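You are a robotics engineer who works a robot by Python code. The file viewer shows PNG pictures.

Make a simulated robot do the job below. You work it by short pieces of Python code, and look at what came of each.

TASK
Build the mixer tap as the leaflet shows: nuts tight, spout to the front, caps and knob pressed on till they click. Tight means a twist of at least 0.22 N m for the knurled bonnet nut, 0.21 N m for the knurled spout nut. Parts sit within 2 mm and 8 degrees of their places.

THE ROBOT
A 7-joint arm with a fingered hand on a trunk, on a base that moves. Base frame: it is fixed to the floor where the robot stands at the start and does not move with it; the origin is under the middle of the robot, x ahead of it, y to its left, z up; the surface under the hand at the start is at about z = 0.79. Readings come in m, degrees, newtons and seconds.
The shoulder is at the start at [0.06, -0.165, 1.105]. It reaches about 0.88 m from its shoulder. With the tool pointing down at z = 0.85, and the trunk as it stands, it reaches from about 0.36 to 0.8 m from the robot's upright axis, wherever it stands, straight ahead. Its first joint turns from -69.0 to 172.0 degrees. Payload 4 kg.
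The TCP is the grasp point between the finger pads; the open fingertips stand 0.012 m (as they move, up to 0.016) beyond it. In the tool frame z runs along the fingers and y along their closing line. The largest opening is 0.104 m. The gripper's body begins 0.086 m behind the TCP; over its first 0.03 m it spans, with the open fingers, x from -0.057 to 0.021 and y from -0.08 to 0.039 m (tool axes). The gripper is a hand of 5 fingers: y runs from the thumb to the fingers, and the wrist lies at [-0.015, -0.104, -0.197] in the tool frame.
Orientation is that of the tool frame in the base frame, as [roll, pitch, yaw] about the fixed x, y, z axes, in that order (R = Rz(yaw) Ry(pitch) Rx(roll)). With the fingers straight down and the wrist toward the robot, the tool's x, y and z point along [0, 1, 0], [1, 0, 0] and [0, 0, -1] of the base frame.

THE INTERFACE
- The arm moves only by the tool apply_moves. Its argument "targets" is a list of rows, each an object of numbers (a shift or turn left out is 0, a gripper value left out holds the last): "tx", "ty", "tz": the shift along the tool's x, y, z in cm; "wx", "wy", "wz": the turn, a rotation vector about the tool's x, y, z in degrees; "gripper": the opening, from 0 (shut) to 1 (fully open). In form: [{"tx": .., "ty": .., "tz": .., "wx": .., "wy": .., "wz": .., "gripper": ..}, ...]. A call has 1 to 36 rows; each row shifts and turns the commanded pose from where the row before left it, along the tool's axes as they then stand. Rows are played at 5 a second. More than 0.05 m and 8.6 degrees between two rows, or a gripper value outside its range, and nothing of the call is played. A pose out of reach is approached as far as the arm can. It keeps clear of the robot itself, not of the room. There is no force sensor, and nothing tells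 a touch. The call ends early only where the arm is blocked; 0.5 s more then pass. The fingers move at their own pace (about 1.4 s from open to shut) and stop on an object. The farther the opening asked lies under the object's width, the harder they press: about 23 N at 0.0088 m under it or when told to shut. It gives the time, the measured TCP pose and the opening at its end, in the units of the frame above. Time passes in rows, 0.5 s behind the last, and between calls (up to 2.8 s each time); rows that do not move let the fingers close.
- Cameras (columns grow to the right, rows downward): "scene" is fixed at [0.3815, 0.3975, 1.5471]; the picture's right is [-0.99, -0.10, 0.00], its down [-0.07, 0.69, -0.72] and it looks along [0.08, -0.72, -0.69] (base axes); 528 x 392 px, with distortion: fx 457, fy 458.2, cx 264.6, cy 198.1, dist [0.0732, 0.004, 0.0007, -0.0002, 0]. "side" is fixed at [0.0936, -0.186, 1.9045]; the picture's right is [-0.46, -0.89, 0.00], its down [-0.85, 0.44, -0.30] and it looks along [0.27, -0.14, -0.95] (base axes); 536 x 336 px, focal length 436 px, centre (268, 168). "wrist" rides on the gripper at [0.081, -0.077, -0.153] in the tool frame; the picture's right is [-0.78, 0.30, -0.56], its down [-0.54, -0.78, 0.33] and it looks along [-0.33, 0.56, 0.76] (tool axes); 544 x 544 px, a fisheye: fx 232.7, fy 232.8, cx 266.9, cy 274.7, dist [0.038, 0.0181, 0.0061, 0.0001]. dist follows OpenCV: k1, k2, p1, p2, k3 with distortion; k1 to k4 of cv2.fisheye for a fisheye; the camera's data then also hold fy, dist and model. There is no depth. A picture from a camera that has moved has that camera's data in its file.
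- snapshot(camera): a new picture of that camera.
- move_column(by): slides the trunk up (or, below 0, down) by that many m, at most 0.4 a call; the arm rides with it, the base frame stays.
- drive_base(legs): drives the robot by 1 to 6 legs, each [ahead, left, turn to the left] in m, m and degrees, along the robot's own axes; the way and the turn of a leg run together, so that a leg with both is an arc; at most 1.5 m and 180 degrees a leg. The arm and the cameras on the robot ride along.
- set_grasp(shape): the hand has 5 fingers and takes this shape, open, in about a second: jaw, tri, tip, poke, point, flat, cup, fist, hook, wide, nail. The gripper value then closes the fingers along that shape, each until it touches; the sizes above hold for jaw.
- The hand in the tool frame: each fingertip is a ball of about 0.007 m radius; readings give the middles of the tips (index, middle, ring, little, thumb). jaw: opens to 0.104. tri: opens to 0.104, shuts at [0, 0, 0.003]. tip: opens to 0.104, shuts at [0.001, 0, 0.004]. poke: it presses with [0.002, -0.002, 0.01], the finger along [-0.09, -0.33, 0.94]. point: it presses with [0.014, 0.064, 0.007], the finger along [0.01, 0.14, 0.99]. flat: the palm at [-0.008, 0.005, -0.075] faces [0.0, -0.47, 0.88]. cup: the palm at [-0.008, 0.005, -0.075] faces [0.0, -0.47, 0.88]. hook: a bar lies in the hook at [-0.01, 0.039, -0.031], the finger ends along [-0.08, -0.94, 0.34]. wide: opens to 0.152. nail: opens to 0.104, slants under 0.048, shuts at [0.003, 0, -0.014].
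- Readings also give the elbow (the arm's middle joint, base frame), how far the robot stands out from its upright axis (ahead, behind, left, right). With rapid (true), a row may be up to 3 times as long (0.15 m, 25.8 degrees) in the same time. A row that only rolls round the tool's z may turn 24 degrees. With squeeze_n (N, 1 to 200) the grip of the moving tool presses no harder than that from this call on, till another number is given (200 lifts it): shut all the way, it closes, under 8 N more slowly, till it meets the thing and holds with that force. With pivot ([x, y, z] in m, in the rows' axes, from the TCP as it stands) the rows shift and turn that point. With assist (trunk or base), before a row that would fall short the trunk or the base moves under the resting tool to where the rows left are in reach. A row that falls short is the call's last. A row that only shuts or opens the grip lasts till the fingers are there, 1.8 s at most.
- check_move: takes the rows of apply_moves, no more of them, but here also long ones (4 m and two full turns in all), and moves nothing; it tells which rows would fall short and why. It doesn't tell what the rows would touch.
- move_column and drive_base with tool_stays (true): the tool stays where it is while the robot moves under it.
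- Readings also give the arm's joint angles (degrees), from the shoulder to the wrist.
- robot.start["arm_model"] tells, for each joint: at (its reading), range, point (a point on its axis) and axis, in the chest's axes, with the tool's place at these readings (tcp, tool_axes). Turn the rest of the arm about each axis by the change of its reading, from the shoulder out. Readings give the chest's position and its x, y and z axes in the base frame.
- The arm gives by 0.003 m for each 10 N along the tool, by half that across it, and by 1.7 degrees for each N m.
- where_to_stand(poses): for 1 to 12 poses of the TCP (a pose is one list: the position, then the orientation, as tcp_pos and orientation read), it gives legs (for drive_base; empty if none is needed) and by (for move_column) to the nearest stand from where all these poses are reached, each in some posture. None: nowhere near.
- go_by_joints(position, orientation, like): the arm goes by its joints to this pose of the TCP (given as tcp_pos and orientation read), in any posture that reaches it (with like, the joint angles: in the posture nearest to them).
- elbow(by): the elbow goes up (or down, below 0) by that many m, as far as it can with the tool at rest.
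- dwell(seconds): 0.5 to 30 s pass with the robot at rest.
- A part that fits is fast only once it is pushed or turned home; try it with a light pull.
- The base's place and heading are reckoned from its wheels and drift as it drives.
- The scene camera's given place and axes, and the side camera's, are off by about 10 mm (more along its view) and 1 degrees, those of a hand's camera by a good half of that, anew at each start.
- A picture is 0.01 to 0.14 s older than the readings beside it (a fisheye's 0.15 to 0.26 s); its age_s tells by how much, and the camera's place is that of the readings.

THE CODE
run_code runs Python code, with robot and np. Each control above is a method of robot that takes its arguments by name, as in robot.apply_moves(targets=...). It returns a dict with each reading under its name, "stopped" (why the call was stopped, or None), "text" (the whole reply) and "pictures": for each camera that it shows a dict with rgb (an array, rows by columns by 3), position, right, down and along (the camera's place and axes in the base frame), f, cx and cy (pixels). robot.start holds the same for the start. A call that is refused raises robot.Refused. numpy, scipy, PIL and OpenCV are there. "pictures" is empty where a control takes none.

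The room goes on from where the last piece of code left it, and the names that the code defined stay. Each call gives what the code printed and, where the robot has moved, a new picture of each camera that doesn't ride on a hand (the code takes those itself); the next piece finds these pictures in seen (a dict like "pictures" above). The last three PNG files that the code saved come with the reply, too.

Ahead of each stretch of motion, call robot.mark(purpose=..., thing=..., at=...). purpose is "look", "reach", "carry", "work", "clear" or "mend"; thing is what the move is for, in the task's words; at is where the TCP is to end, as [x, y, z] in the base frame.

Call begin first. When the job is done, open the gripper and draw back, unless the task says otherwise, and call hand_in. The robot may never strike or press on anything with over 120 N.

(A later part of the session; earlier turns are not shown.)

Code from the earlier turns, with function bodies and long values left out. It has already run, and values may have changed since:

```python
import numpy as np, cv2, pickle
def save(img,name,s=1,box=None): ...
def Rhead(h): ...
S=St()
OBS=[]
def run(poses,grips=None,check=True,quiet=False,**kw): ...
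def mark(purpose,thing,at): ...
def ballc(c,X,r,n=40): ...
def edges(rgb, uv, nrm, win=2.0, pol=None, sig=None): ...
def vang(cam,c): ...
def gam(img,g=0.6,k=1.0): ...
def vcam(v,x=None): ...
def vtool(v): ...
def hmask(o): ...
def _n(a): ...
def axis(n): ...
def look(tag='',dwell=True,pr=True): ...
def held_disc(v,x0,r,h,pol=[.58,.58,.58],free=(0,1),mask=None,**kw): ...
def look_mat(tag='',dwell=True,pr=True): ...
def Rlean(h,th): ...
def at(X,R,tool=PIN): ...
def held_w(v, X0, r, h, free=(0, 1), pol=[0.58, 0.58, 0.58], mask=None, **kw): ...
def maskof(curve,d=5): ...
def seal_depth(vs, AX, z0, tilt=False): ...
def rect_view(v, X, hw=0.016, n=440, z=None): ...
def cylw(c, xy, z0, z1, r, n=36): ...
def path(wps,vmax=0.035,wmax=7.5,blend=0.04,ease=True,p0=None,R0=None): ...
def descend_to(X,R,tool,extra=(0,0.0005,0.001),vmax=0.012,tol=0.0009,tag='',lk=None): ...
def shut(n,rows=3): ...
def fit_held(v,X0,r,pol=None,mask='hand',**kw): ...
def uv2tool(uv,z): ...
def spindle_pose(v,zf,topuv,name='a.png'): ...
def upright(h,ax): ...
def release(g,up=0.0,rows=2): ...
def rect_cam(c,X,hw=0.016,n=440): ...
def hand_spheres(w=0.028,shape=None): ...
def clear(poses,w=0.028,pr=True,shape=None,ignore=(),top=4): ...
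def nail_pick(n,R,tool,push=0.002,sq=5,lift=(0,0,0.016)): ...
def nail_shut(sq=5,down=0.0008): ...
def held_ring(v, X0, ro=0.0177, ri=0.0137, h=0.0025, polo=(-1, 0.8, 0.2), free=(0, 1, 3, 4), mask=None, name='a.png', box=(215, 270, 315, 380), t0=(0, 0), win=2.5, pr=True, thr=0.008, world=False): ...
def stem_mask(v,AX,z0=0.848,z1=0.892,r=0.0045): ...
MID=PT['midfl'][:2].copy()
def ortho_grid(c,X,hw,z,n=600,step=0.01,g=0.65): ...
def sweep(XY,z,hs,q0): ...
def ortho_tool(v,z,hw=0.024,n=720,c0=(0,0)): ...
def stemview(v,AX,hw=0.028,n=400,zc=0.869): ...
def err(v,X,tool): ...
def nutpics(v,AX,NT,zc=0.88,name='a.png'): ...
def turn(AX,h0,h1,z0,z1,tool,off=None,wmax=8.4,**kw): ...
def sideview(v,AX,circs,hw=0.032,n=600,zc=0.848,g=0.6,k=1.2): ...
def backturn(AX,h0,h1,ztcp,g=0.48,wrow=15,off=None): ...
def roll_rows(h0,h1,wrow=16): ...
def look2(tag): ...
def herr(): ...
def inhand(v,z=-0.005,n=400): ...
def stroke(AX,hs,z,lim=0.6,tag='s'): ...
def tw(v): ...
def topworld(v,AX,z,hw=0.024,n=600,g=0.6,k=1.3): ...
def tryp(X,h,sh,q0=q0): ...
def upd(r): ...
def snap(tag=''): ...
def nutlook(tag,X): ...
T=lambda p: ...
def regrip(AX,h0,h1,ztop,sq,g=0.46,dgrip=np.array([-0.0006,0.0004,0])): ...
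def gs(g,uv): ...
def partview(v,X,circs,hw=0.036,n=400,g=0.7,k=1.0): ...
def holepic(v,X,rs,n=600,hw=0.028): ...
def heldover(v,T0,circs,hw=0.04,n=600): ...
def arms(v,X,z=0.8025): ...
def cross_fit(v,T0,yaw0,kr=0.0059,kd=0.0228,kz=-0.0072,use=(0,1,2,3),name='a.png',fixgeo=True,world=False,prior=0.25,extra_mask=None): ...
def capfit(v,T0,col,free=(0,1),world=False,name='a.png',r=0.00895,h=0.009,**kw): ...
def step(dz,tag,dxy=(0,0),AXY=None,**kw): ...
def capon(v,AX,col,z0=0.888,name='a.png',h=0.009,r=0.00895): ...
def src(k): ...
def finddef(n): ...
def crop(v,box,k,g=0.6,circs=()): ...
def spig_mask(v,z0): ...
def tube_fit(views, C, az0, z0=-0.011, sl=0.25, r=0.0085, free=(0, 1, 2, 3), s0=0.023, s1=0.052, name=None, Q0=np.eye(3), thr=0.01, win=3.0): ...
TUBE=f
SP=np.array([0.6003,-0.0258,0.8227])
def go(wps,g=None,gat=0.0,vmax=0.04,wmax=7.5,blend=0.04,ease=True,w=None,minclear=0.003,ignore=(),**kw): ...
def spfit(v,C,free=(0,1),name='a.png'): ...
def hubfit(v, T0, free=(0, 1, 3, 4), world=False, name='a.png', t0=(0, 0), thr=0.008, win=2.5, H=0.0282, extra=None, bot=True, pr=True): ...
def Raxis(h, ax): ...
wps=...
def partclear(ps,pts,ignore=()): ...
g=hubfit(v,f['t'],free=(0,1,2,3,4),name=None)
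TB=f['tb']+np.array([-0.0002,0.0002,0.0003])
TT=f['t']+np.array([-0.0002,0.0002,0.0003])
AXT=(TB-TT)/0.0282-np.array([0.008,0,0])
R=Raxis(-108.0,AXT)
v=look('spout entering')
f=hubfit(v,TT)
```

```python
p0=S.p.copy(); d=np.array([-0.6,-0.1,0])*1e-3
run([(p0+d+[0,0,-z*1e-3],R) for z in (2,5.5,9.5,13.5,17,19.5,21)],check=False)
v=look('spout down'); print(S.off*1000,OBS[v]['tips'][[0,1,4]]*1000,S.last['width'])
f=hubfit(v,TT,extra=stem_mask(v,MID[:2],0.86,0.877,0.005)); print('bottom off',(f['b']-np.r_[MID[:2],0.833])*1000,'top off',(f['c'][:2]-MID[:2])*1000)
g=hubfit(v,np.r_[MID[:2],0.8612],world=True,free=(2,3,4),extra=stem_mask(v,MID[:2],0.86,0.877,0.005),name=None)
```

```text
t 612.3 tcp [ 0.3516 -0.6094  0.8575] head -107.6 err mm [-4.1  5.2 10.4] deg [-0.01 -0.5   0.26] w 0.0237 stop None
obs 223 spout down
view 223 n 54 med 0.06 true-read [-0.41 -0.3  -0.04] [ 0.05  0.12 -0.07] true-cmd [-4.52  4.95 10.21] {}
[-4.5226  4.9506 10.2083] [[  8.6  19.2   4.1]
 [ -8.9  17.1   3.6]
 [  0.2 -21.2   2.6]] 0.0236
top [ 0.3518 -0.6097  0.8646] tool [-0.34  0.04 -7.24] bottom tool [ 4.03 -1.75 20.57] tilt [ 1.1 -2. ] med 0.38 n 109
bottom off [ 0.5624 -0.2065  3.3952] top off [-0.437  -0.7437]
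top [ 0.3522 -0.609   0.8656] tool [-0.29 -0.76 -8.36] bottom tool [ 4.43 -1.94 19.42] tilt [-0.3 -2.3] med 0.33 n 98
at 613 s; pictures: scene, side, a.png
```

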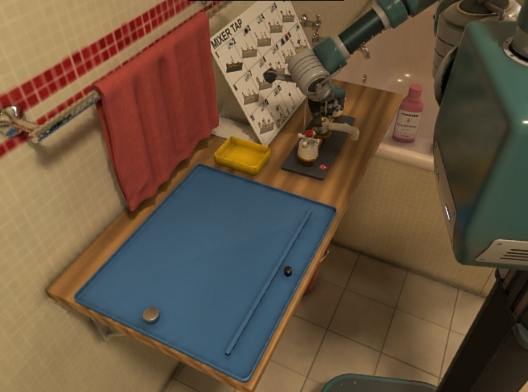

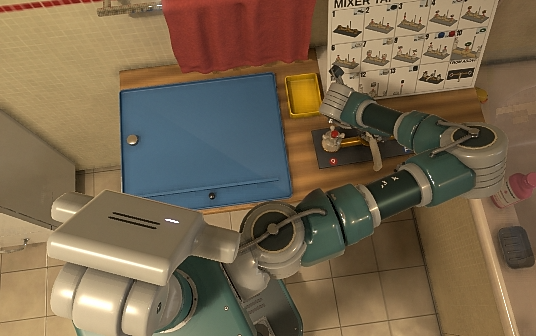

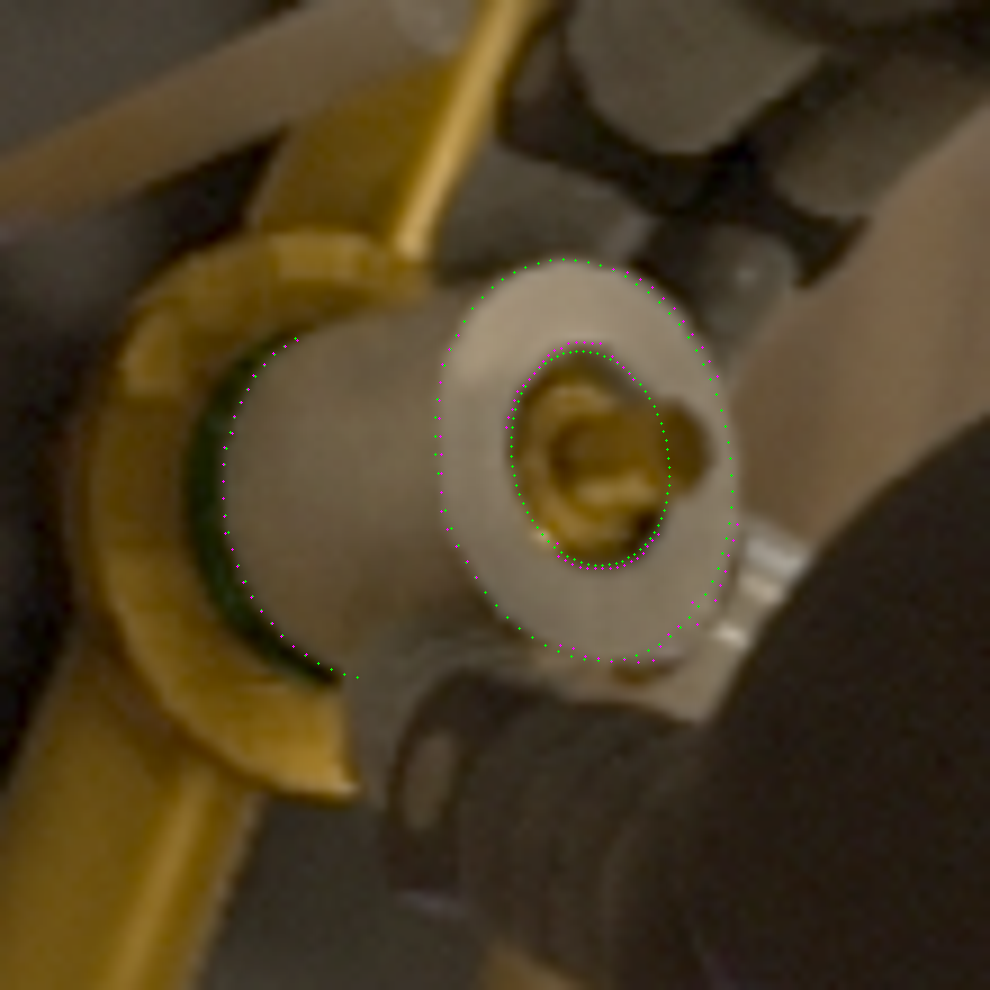

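```python
save(np.hstack([sideview(v,MID,[(0.017,0.831),(0.016,0.833),(0.016,0.8612),(0.026,0.831),(0.003,0.876)],hw=0.04,n=800,zc=0.848,g=0.6),sideview(v,MID,[],hw=0.04,n=800,zc=0.848,g=0.45,k=1.3)]),'a.png')
save(np.hstack([sideview(214,MID,[(0.008,0.860),(0.0065,0.862),(0.004,0.873),(0.003,0.876)],hw=0.02,n=600,zc=0.864,g=0.6),sideview(196,MID,[(0.008,0.860),(0.0065,0.862),(0.004,0.873),(0.003,0.876)],hw=0.02,n=600,zc=0.864,g=0.6),sideview(v,MID,[(0.008,0.860),(0.0065,0.862),(0.004,0.873),(0.003,0.876)],hw=0.02,n=600,zc=0.864,g=0.6)]),'b.png')
```

```text
at 613 s; pictures: a.png, b.png
```

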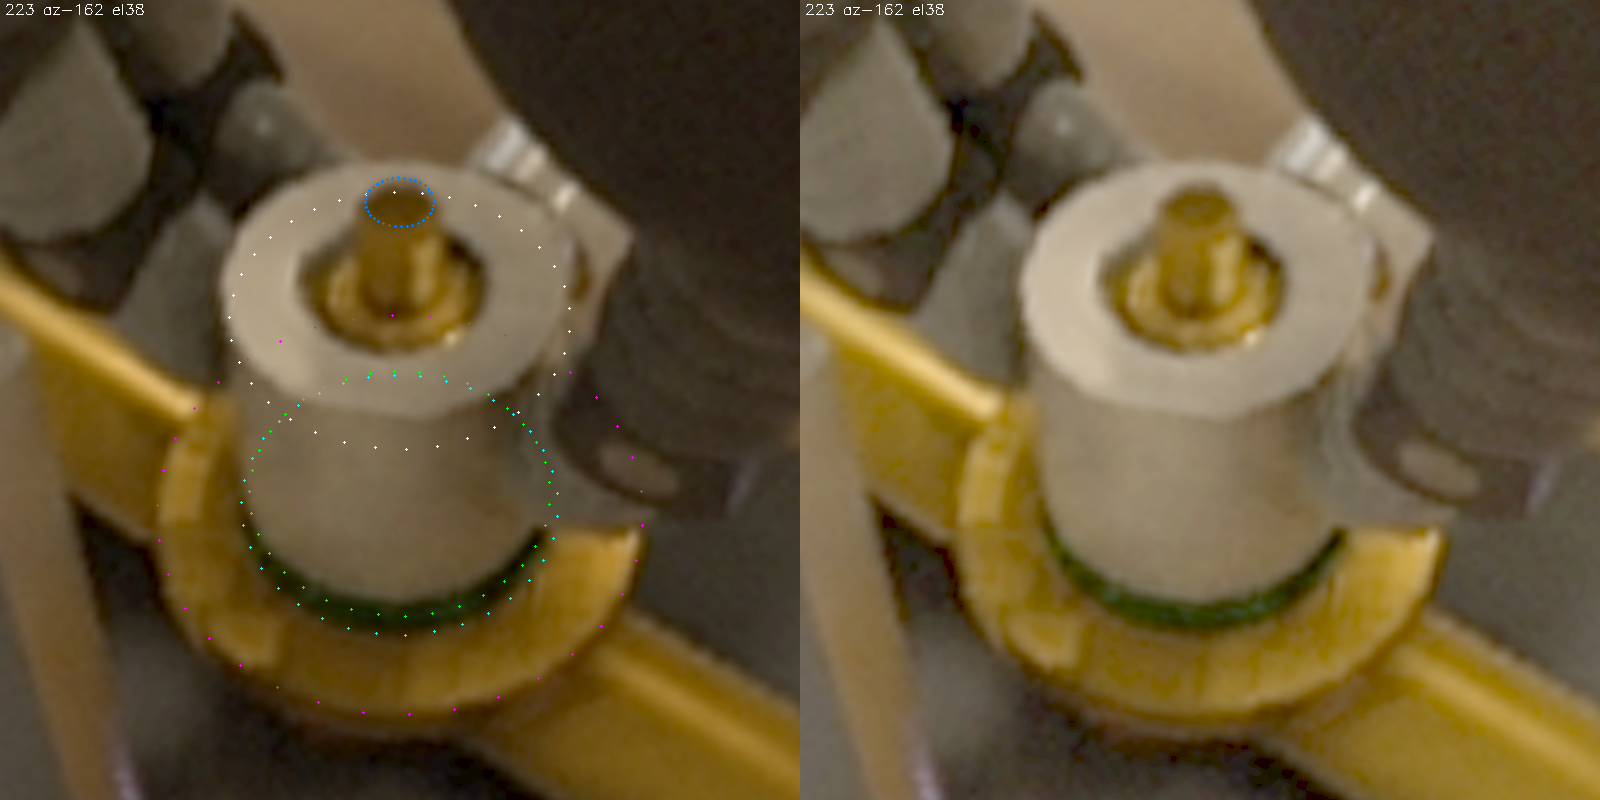

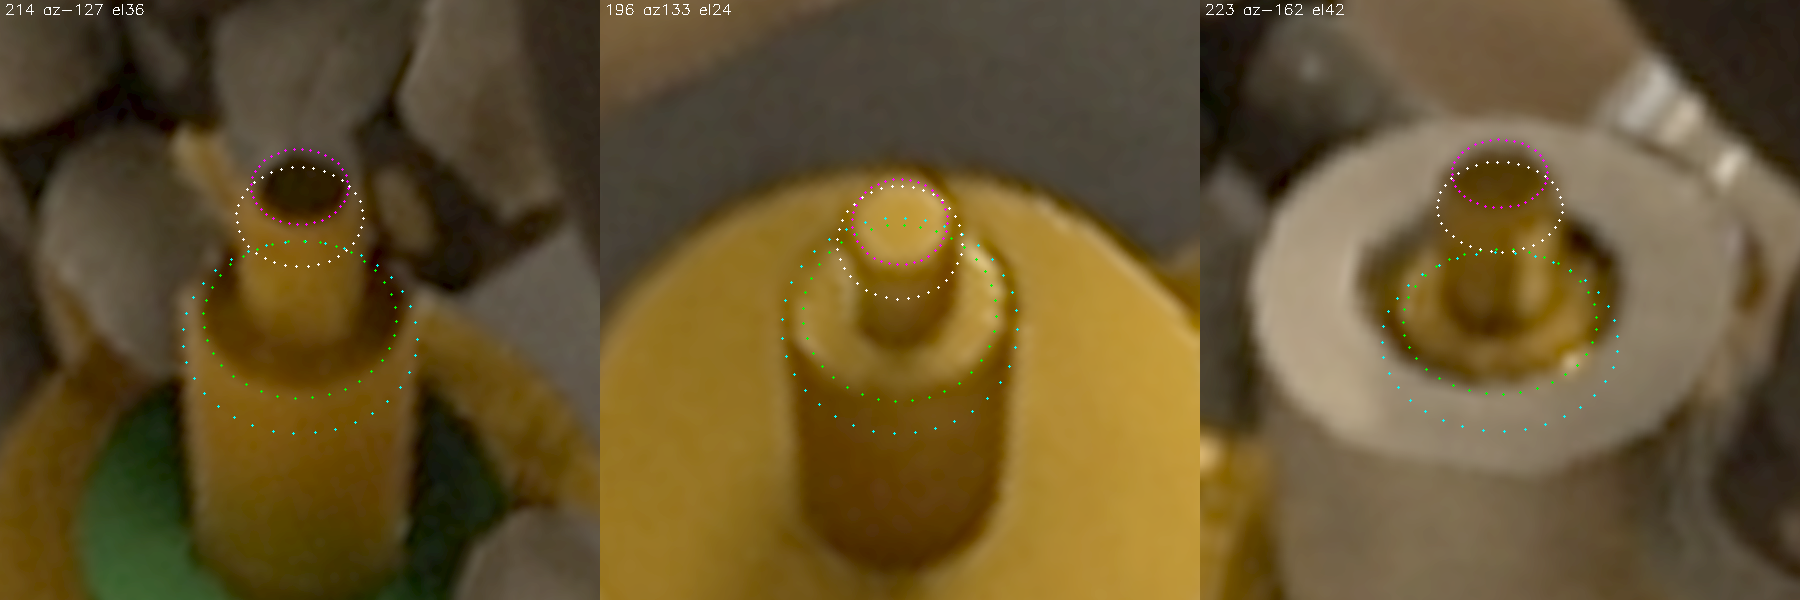

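```python
TM=(f['t']+f['tb'])/2
Xm=S.p+S.R@TM
R=Raxis(-108.0,np.array([0.195,-0.05,0.98]))
p1=Xm-R@TM+np.array([-0.0003,0.0002,0.0])
ps=path([(p1,R)],0.002,wmax=1.5); clear([(p+S.off,Q) for p,Q in ps],0.044,top=5)
run(ps,check=False)
v=look('spout uncocked'); print(S.off*1000,OBS[v]['tips'][[0,1,4]]*1000,S.last['width'])
g=hubfit(v,np.r_[MID[:2],0.8635],world=True,free=(2,3,4),extra=stem_mask(v,MID[:2],0.86,0.877,0.005),name=None)
cs=[(0.017,0.831),(0.016,0.833),(0.016,0.8612),(0.026,0.831),(0.003,0.876)]
save(np.hstack([sideview(i,MID,cs,hw=0.04,n=800,zc=0.848,g=0.6) for i in (223,v)]),'a.png')
```

```text
{'spig': (0.0119, 'tipT'), 'midfl': (0.0144, 'tipT'), 'spigtip': (0.0159, 'tipT'), 'hotcr': (0.0222, 'IP'), 'coldcr': (0.0237, 'PIP0')}
t 613.9 tcp [ 0.352  -0.6096  0.8572] head -107.3 err mm [-3.9  4.9 10. ] deg [-0.12 -0.42  0.41] w 0.0238 stop None
obs 224 spout uncocked
view 224 n 52 med 0.07 true-read [-0.2  -0.39 -0.25] [ 0.    0.01 -0.08] true-cmd [-4.15  4.5   9.65] {}
[-4.1472  4.5031  9.6511] [[  8.4  18.6   3.9]
 [ -7.9  17.    3.5]
 [  0.2 -21.2   2.6]] 0.0238
top [ 0.3522 -0.609   0.8652] tool [-1.37 -0.76 -8.28] bottom tool [ 5.34 -2.14 19.07] tilt [-0.9 -2.8] med 0.46 n 105
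at 614 s; pictures: scene, side, a.png
```

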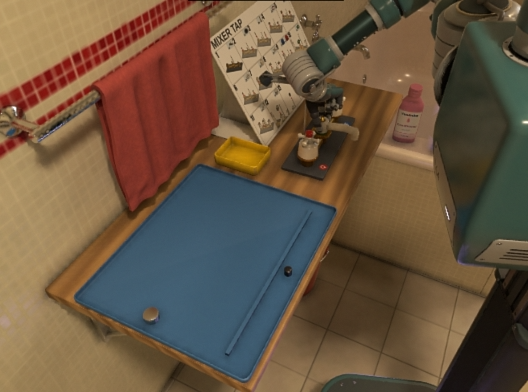

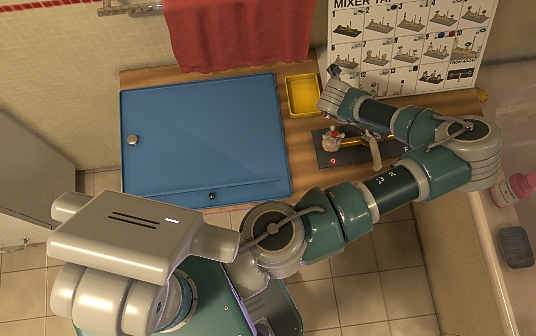

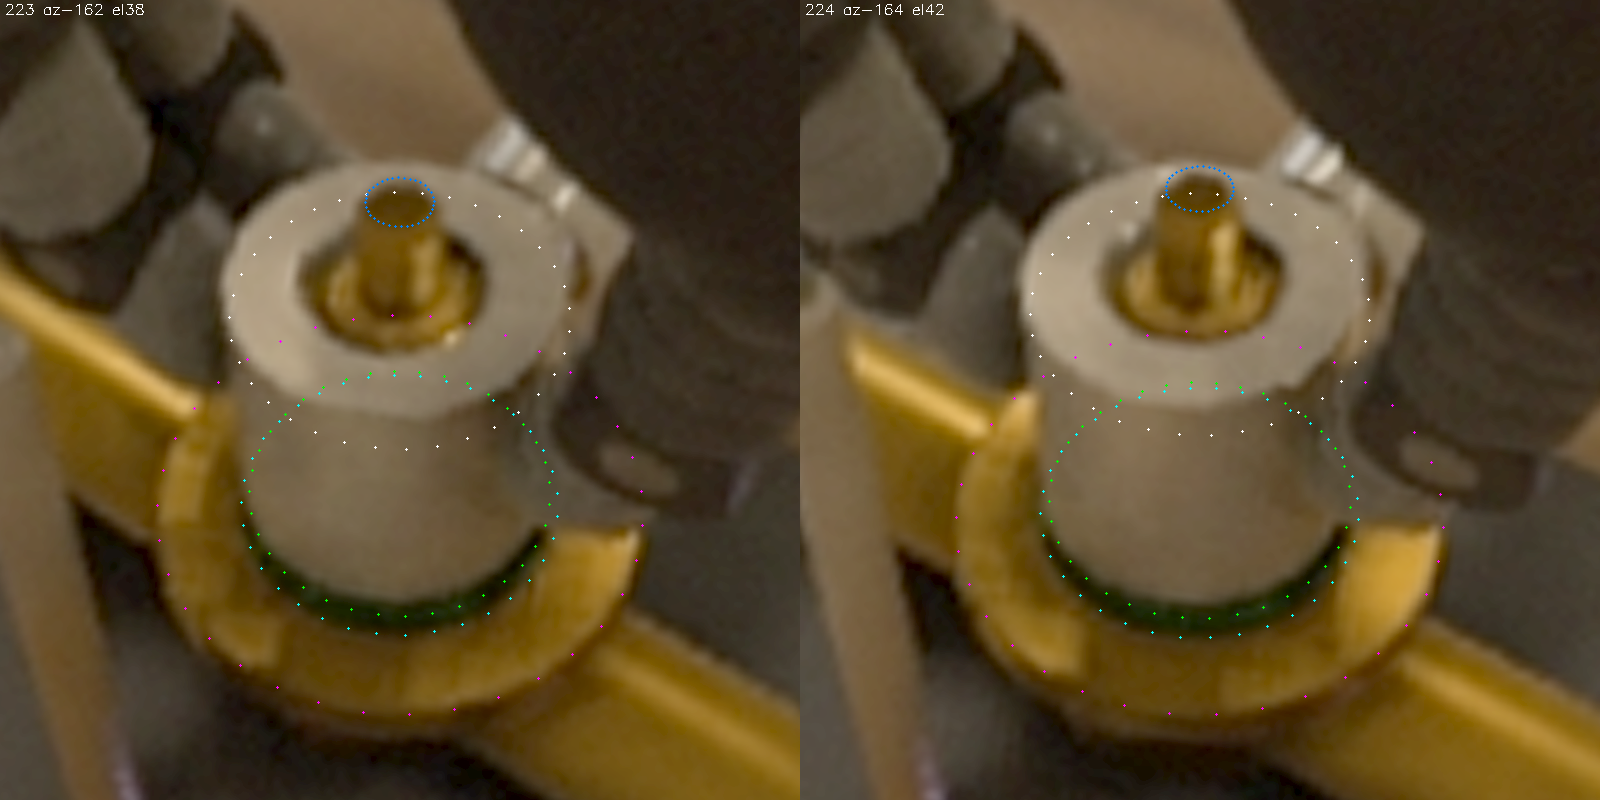

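```python
def rimz(v,C,r,z0,arc=55,pol=None,win=2.5,thr=0.006):
    c=vcam(v); m=hmask(OBS[v]); an=vang(c,C); aa=an+np.radians(np.linspace(-arc,arc,24)); z=z0
    P=lambda z,s=1,da=0: c.proj(np.c_[C[0]+r*s*np.cos(aa+da),C[1]+r*s*np.sin(aa+da),z+0*aa])
    for it in range(4):
        uv=P(z); tg=P(z,1,1e-3)-uv; nr=np.c_[tg[:,1],-tg[:,0]]; nr/=np.linalg.norm(nr,axis=1)[:,None]; nr*=np.sign(((P(z,1.01)-uv)*nr).sum(1))[:,None]
        d,mm=edges(c.rgb,uv,nr,win if it<2 else 1.2,pol); ok=(mm>thr)&~m[uv[:,1].round().astype(int),uv[:,0].round().astype(int)]
        J=((P(z+1e-3)-uv)*nr).sum(1)
        if ok.sum()<4: return np.nan
        z+=np.median(d[ok]/J[ok])*1e-3
    return z
for i in (36,37,38,99,100,101,192,195,216,1):
    ff=multi_circ([i],SP,[0.016,0.00855],free=(0,1),pols=[(-1,-1,-1),(1,1,1)]) if 0 else None
    import io,contextlib
    with contextlib.redirect_stdout(io.StringIO()): ff=multi_circ([i],SP,[0.016,0.00855],free=(0,1),pols=[(-1,-1,-1),(1,1,1)])
    print(i,ff['r'].round(4),'H',[round((0.8227-rimz(i,ff['c'],0.016,0.7938,pol=pl))*1000,1) for pl in (None,(-1,-0.3,0.5))])
for i in (220,221,222,223,224):
    for H in (0.0282,0.030):
        print(i,H,end=' '); hubfit(i,np.array([0.0003,-0.0007,-0.0078]),free=(0,1,2,3,4),H=H,name=None,extra=stem_mask(i,MID[:2],0.86,0.877,0.005) if i>222 else None)
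    print(i,'top only',end=' '); hubfit(i,np.array([0.0003,-0.0007,-0.0078]),free=(0,1,2,3,4),bot=False,name=None,extra=stem_mask(i,MID[:2],0.86,0.877,0.005) if i>222 else None)
```

```text
36 [0.016  0.0086] H [np.float64(29.0), np.float64(29.0)]
37 [0.0161 0.0086] H [np.float64(29.3), np.float64(29.3)]
38 [0.016  0.0086] H [np.float64(28.8), np.float64(28.8)]
99 [0.016  0.0085] H [np.float64(29.3), np.float64(29.4)]
100 [0.016  0.0084] H [np.float64(29.5), np.float64(29.1)]
101 [0.016  0.0084] H [np.float64(29.4), np.float64(27.7)]
192 [0.0159 0.0085] H [np.float64(28.7), np.float64(28.9)]
195 [0.016  0.0085] H [np.float64(30.2), np.float64(30.1)]
216 [0.0159 0.0086] H [np.float64(29.1), np.float64(29.1)]
1 [0.016  0.0085] H [np.float64(29.1), np.float64(28.6)]
220 0.0282 top [ 0.3544 -0.6088  0.9138] tool [ 0.83 -1.01 -9.1 ] bottom tool [ 4.16 -2.38 18.87] tilt [ 1.1 -1.6] med 0.19 n 142
220 0.03 top [ 0.3535 -0.6091  0.9127] tool [ 0.21 -0.49 -7.96] bottom tool [ 3.2  -1.94 21.86] tilt [ 1.5 -0.5] med 0.24 n 143
220 top only top [ 0.3546 -0.6088  0.9141] tool [ 0.98 -1.12 -9.37] bottom tool [ 4.29 -2.68 18.59] tilt [ 1.5 -1.6] med 0.18 n 119
221 0.0282 top [ 0.3519 -0.6086  0.8938] tool [ 0.04 -0.42 -7.11] bottom tool [ 4.09 -1.44 20.78] tilt [ 0. -2.] med 0.18 n 148
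221 0.03 top [ 0.3504 -0.6091  0.8919] tool [-1.01  0.46 -5.07] bottom tool [ 2.73 -0.03 24.69] tilt [-0.7 -0.7] med 0.19 n 148
221 top only top [ 0.3516 -0.6087  0.8934] tool [-0.17 -0.24 -6.7 ] bottom tool [ 3.67 -1.3  21.22] tilt [ 0.2 -1.7] med 0.22 n 124
222 0.0282 top [ 0.3531 -0.6085  0.8819] tool [ 0.64 -0.99 -7.92] bottom tool [ 5.34 -1.95 19.87] tilt [-0.6 -2. ] med 0.18 n 146
222 0.03 top [ 0.3515 -0.609   0.88  ] tool [-0.45 -0.09 -5.84] bottom tool [ 3.94 -0.61 23.83] tilt [-1.1 -0.6] med 0.19 n 147
222 top only top [ 0.3527 -0.6086  0.8815] tool [ 0.38 -0.78 -7.44] bottom tool [ 4.89 -1.72 20.38] tilt [-0.5 -1.6] med 0.20 n 123
223 0.0282 top [ 0.3534 -0.6092  0.8669] tool [ 0.74 -0.9  -9.74] bottom tool [ 4.75 -2.63 18.12] tilt [ 1.2 -1.3] med 0.25 n 111
223 0.03 top [ 0.3519 -0.6096  0.865 ] tool [-0.39 -0.09 -7.69] bottom tool [ 3.35 -1.16 22.06] tilt [0.1 0.1] med 0.23 n 109
223 top only top [ 0.3558 -0.6084  0.8697] tool [  2.43  -2.21 -12.86] bottom tool [ 7.11 -4.74 14.84] tilt [ 2.3 -3.1] med 0.29 n 87
224 0.0282 top [ 0.3539 -0.6092  0.8667] tool [ -0.    -0.98 -10.05] bottom tool [ 5.6  -2.81 17.53] tilt [ 0.6 -0.9] med 0.19 n 113
224 0.03 top [ 0.3523 -0.6096  0.865 ] tool [-1.14 -0.18 -8.12] bottom tool [ 4.23 -1.48 21.37] tilt [-0.2  0.6] med 0.23 n 113
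224 top only top [ 0.3547 -0.609   0.8674] tool [  0.47  -1.35 -10.94] bottom tool [ 6.18 -3.52 16.59] tilt [ 1.2 -1.3] med 0.19 n 89
at 614 s; pictures: none, as the robot has not moved
```

```python
mark('clear','spout',np.r_[MID[:2],0.915])
p0=S.p.copy()+[0.0005,0,0.003]
run([(p0,R)]*3,[None,0.42,None],check=False,squeeze_n=200)
R=Rhead(-98)
go([(S.p+[0,0,0.022],S.R,0.012),(S.p+[0.0,0.006,0.062],R)],blend=0.01,w=0.044,vmax=0.025)
v=look('spout placed'); print(S.off*1000)
g=hubfit(v,np.r_[MID[:2],0.865],world=True,free=(0,1),H=0.0296,extra=stem_mask(v,MID[:2],0.86,0.877,0.005),name=None); print((g['c'][:2]-MID[:2])*1000)
save(np.hstack([sideview(v,MID,[(0.017,0.831),(0.016,0.835),(0.016,0.865),(0.026,0.831),(0.003,0.876)],hw=0.06,n=800,zc=0.85,g=0.6)]),'a.png')
t=tube_fit([v],np.r_[MID[:2],0.865],162.3,TUBE['z0'],TUBE['sl'],TUBE['r'],free=(0,),name='b.png')
```

```text
t 616.2 tcp [ 0.3512 -0.6092  0.8557] head -107.4 err mm [-5.2  5.3  5.5] deg [-0.02 -0.14  0.31] w 0.0444 stop None
close: {'spig': (0.0118, 'tipT')}
t 618.4 tcp [ 0.353  -0.6036  0.9165] head -97.8 err mm [-3.4  4.9  4.3] deg [ 0.26 -0.34  0.23] w 0.0444 stop None
obs 225 spout placed
view 225 n 73 med 0.05 true-read [-1.11 -0.53  0.24] [-0.05  0.08 -0.  ] true-cmd [-4.57  4.46  4.54] {}
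[-4.5739  4.461   4.5432]
top [ 0.3515 -0.609   0.865 ] tool [ 0.2   5.11 51.72] bottom tool [ 0.08  5.23 81.32] tilt [0. 0.] med 0.23 n 152
[-0.74   -0.0011]
{'az': 160.5738, 'z0': -0.0112, 'sl': 0.1564, 'r': 0.0092, 'med': 0.1203, 'n': 14.0}
at 619 s; pictures: scene, side, a.png, b.png
```

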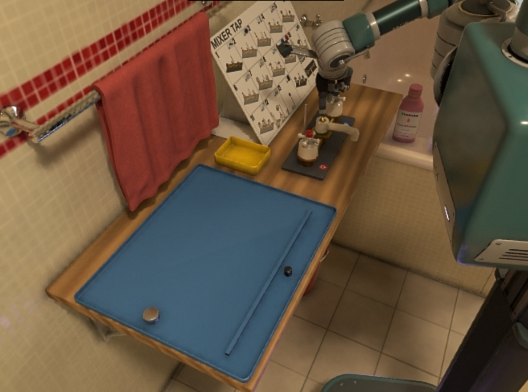

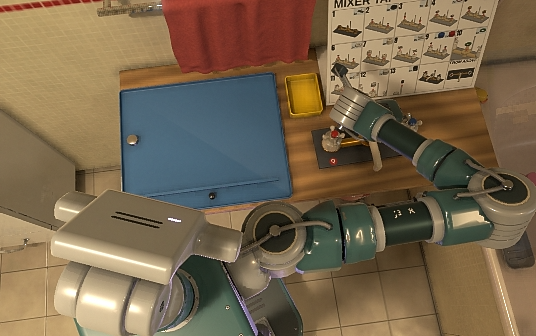

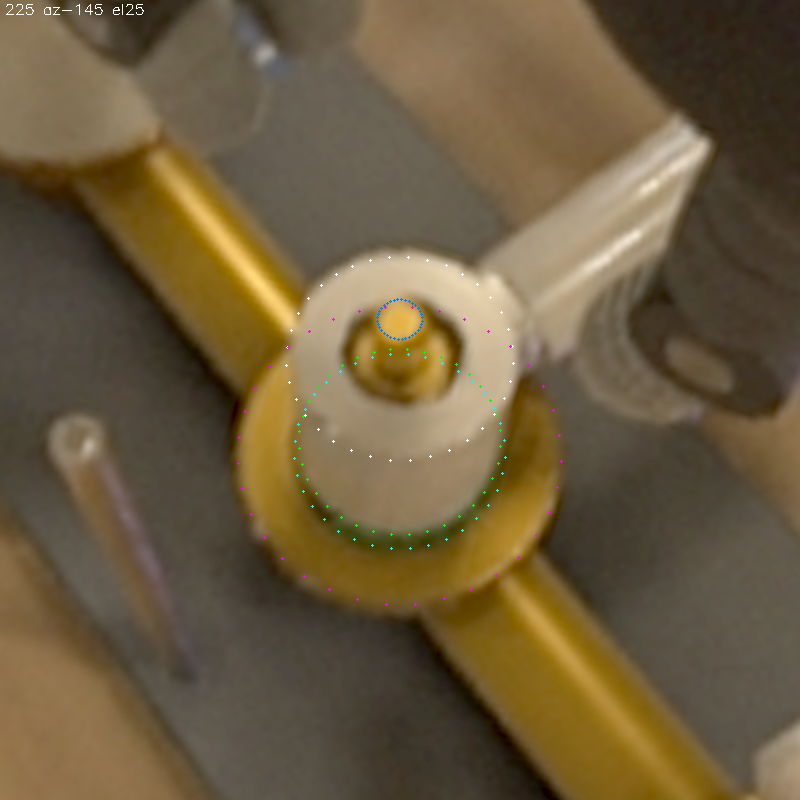

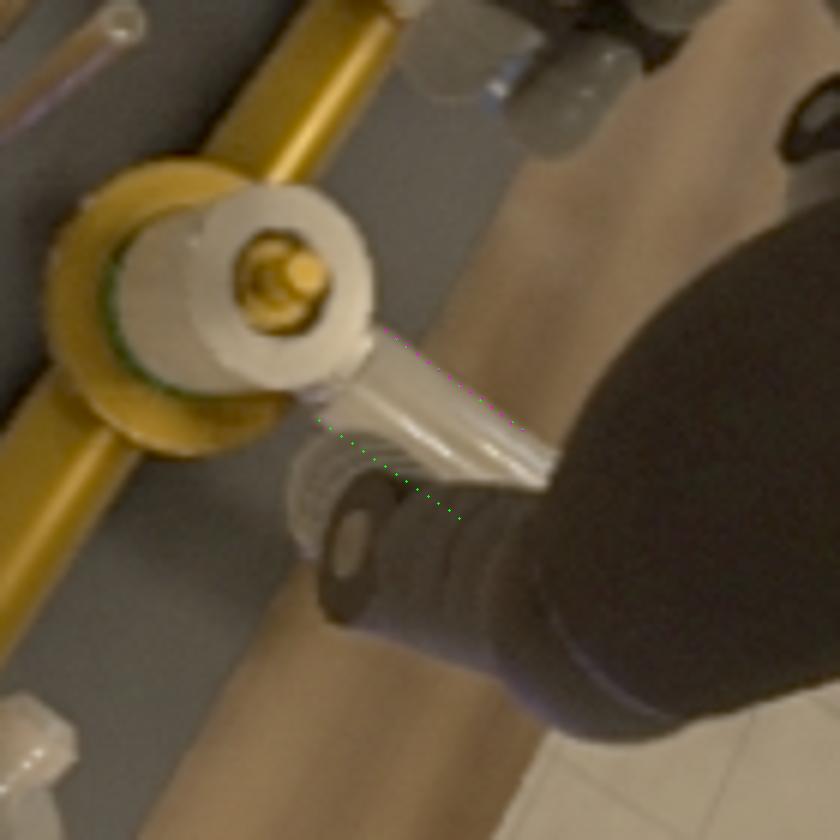

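```python
SEEN_SPOUT={k:dict(x) for k,x in seen.items()}
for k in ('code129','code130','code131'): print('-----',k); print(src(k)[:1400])
SN=np.array([0.6456,-0.051,0.8095])
def snview(i,C,hw=0.022,n=500,cs=()):
    return partview(i,np.r_[C[:2],C[2]-0.007],list(cs),hw=hw,n=n,g=0.6,k=1.1)
cs=[(0.014,0.8095),(0.014,0.794)]
save(np.vstack([np.hstack([snview(i,SN,cs=cs) for i in (192,194,37)]),np.hstack([snview(i,SN,cs=cs) for i in (101,99,1)])]),'a.png')
```

```text
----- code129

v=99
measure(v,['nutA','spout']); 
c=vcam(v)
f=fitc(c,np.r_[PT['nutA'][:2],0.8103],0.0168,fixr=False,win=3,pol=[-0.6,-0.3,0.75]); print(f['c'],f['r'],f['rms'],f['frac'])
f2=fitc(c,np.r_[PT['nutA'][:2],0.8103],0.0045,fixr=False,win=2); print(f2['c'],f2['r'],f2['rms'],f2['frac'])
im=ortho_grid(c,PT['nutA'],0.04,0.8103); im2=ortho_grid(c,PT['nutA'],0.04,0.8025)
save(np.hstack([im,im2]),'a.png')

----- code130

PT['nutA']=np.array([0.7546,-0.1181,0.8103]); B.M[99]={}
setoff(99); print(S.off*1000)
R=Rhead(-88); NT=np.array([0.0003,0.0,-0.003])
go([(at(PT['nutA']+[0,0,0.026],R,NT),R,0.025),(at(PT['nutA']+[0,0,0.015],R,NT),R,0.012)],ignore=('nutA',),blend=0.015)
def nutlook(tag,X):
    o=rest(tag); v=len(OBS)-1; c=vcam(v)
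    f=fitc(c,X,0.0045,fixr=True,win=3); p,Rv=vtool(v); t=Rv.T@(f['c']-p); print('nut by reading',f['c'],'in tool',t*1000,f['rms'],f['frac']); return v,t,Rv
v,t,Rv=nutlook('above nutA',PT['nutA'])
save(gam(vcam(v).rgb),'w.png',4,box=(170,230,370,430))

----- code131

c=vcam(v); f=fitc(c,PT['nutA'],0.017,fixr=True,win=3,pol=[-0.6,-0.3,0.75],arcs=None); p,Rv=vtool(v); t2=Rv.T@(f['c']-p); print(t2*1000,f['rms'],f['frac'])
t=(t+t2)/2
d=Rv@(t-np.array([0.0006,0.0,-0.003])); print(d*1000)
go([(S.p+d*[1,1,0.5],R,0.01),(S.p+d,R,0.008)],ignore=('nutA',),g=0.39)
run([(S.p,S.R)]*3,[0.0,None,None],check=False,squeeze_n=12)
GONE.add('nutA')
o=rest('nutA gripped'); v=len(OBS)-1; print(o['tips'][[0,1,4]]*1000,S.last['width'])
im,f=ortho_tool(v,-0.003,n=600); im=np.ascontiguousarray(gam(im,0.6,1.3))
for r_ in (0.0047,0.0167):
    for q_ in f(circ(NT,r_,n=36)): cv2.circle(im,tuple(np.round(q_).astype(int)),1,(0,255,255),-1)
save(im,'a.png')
at 619 s; pictures: a.png
```

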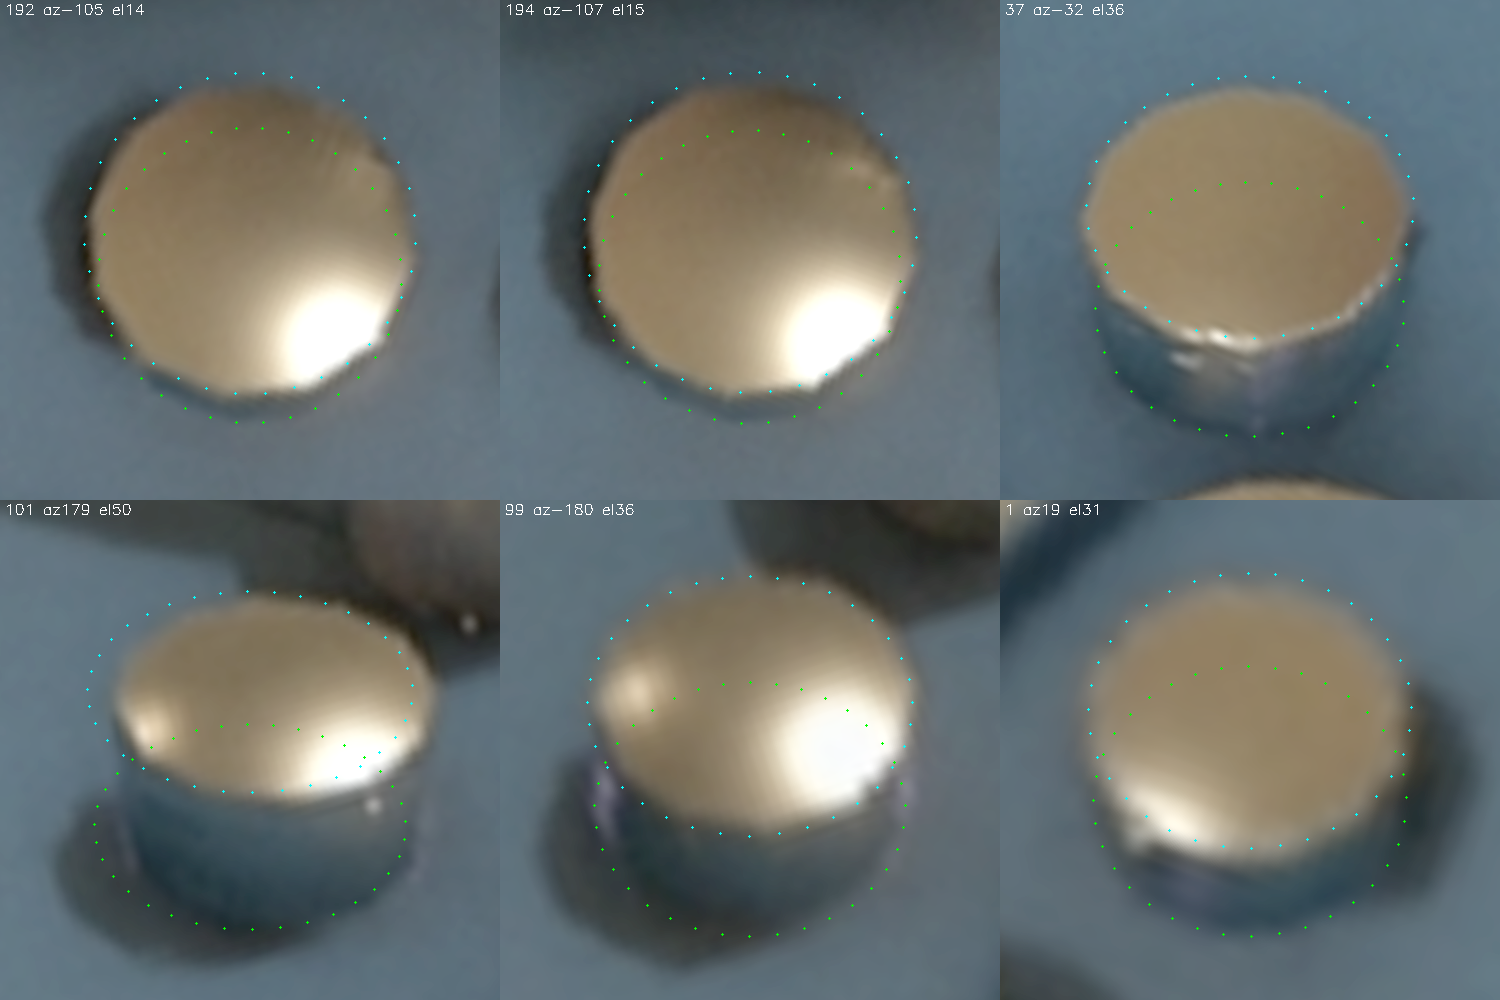

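```python
def handpic(v,box=(215,225,385,425),k=5):
    o=OBS[v]; c=vcam(v); p,Rv=vtool(v); x0,y0,x1,y1=box
    im=np.ascontiguousarray(cv2.resize(gam(c.rgb,0.5,1.2)[y0:y1,x0:x1],None,fx=k,fy=k,interpolation=cv2.INTER_CUBIC))
    w=-o['tips'][4][1]*2-0.014
    for n,(T,r) in hand_spheres(w,'tri').items():
        if n in ('cam','wrist','body'): continue
        for q in ballc(c,p+Rv@np.array(T),r,40): cv2.circle(im,tuple(np.round((q-[x0,y0]+0.5)*k).astype(int)),1,(0,255,255),-1)
    return im
save(np.hstack([handpic(220),handpic(216)]),'a.png')
print(OBS[220]['tips']*1000,OBS[216]['tips']*1000)
```

```text
[[  8.6  19.2   4.1]
 [-11.   17.8   2.3]
 [-24.4  -4.2 -65.9]
 [-37.5  -5.4 -70.5]
 [  0.1 -20.8   3.3]] [[  8.3  28.5   4.4]
 [ -9.1  29.3   3.9]
 [-25.2  -6.5 -54.8]
 [-35.9  -8.6 -61.6]
 [ -0.2 -30.4   3.2]]
at 619 s; pictures: a.png
```

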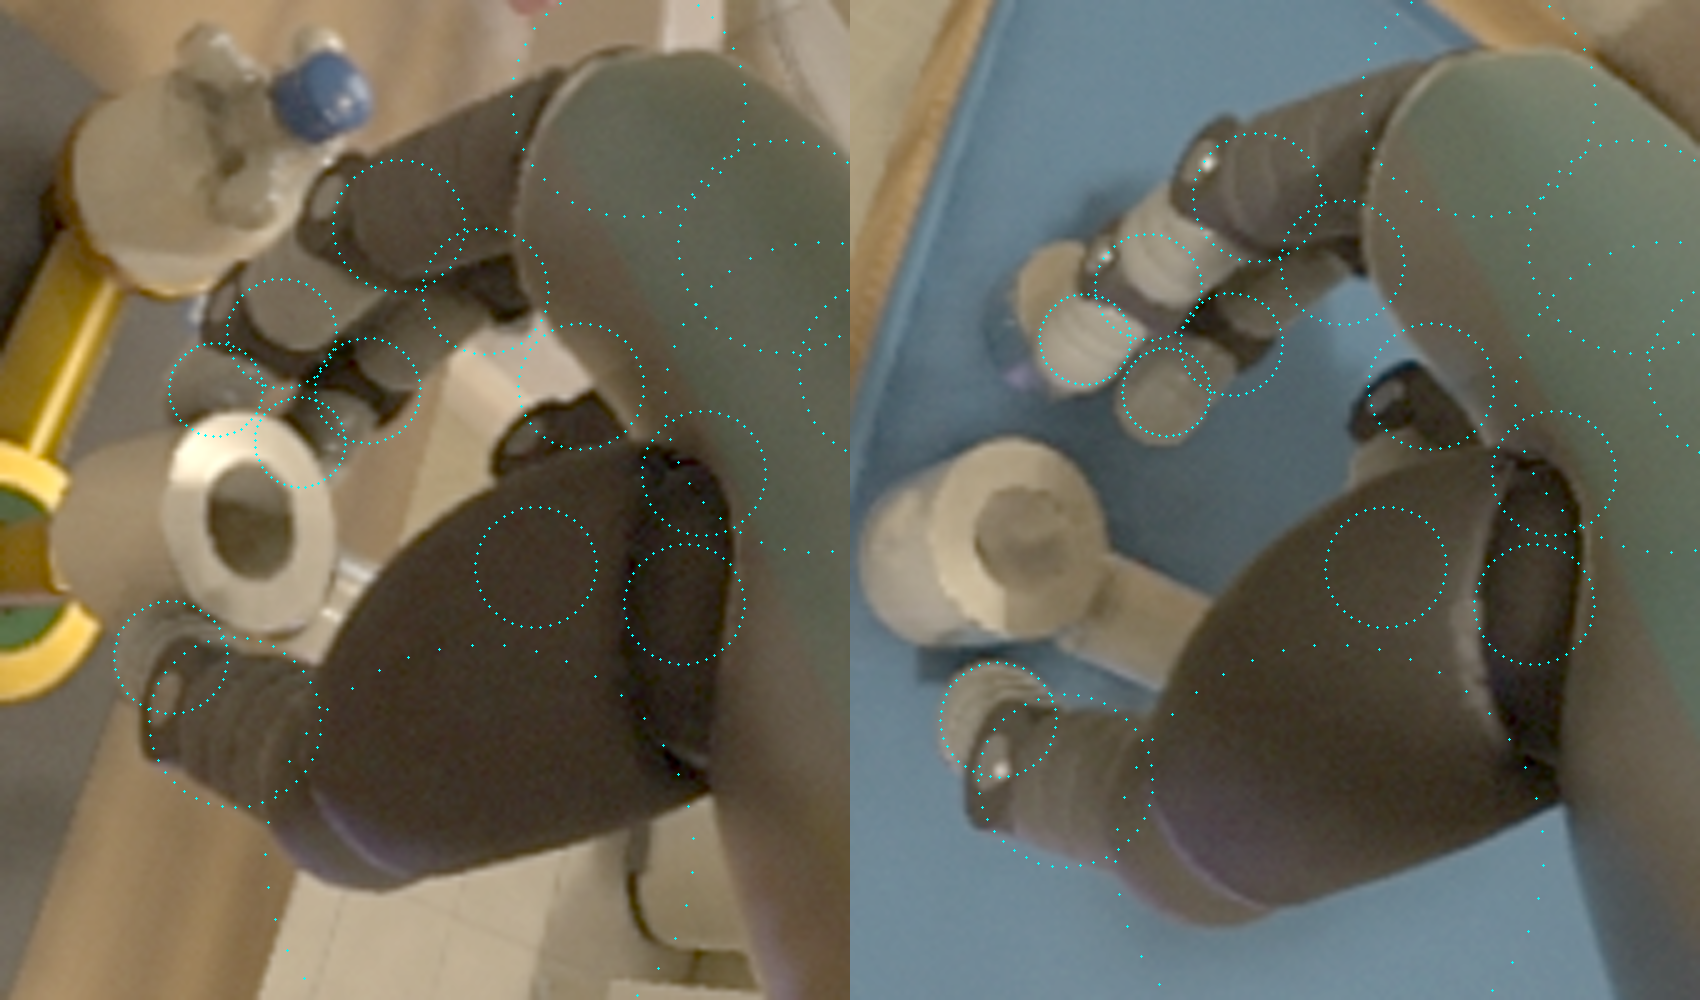

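```python
def plane_x(v,x0=0.0,k=8):
    c=vcam(v); p,Rv=vtool(v); ys,zs=np.meshgrid(np.arange(-0.075,0.065,1e-3/k),np.arange(-0.075,0.025,1e-3/k))
    P=np.c_[np.full(ys.size,x0),ys.ravel(),zs.ravel()]; uv=c.proj(p+P@Rv.T).astype(np.float32)
    im=np.ascontiguousarray(gam(cv2.remap(c.rgb,uv[:,0].reshape(ys.shape),uv[:,1].reshape(ys.shape),cv2.INTER_CUBIC),0.5,1.2))
    for y in range(-70,65,10):
        cv2.line(im,((y+75)*k,0),((y+75)*k,im.shape[0]),(0,255,255) if y==0 else (90,120,120),1); cv2.putText(im,str(y),((y+75)*k+2,12),0,0.4,(255,255,255),1)
    for z in range(-70,25,10):
        cv2.line(im,(0,(z+75)*k),(im.shape[1],(z+75)*k),(0,255,255) if z==0 else (90,120,120),1); cv2.putText(im,str(z),(2,(z+75)*k-2),0,0.4,(255,255,255),1)
    return im
save(plane_x(220),'a.png'); save(plane_x(216),'b.png'); save(plane_x(206),'c.png')
```

```text
at 619 s; pictures: a.png, b.png, c.png
```

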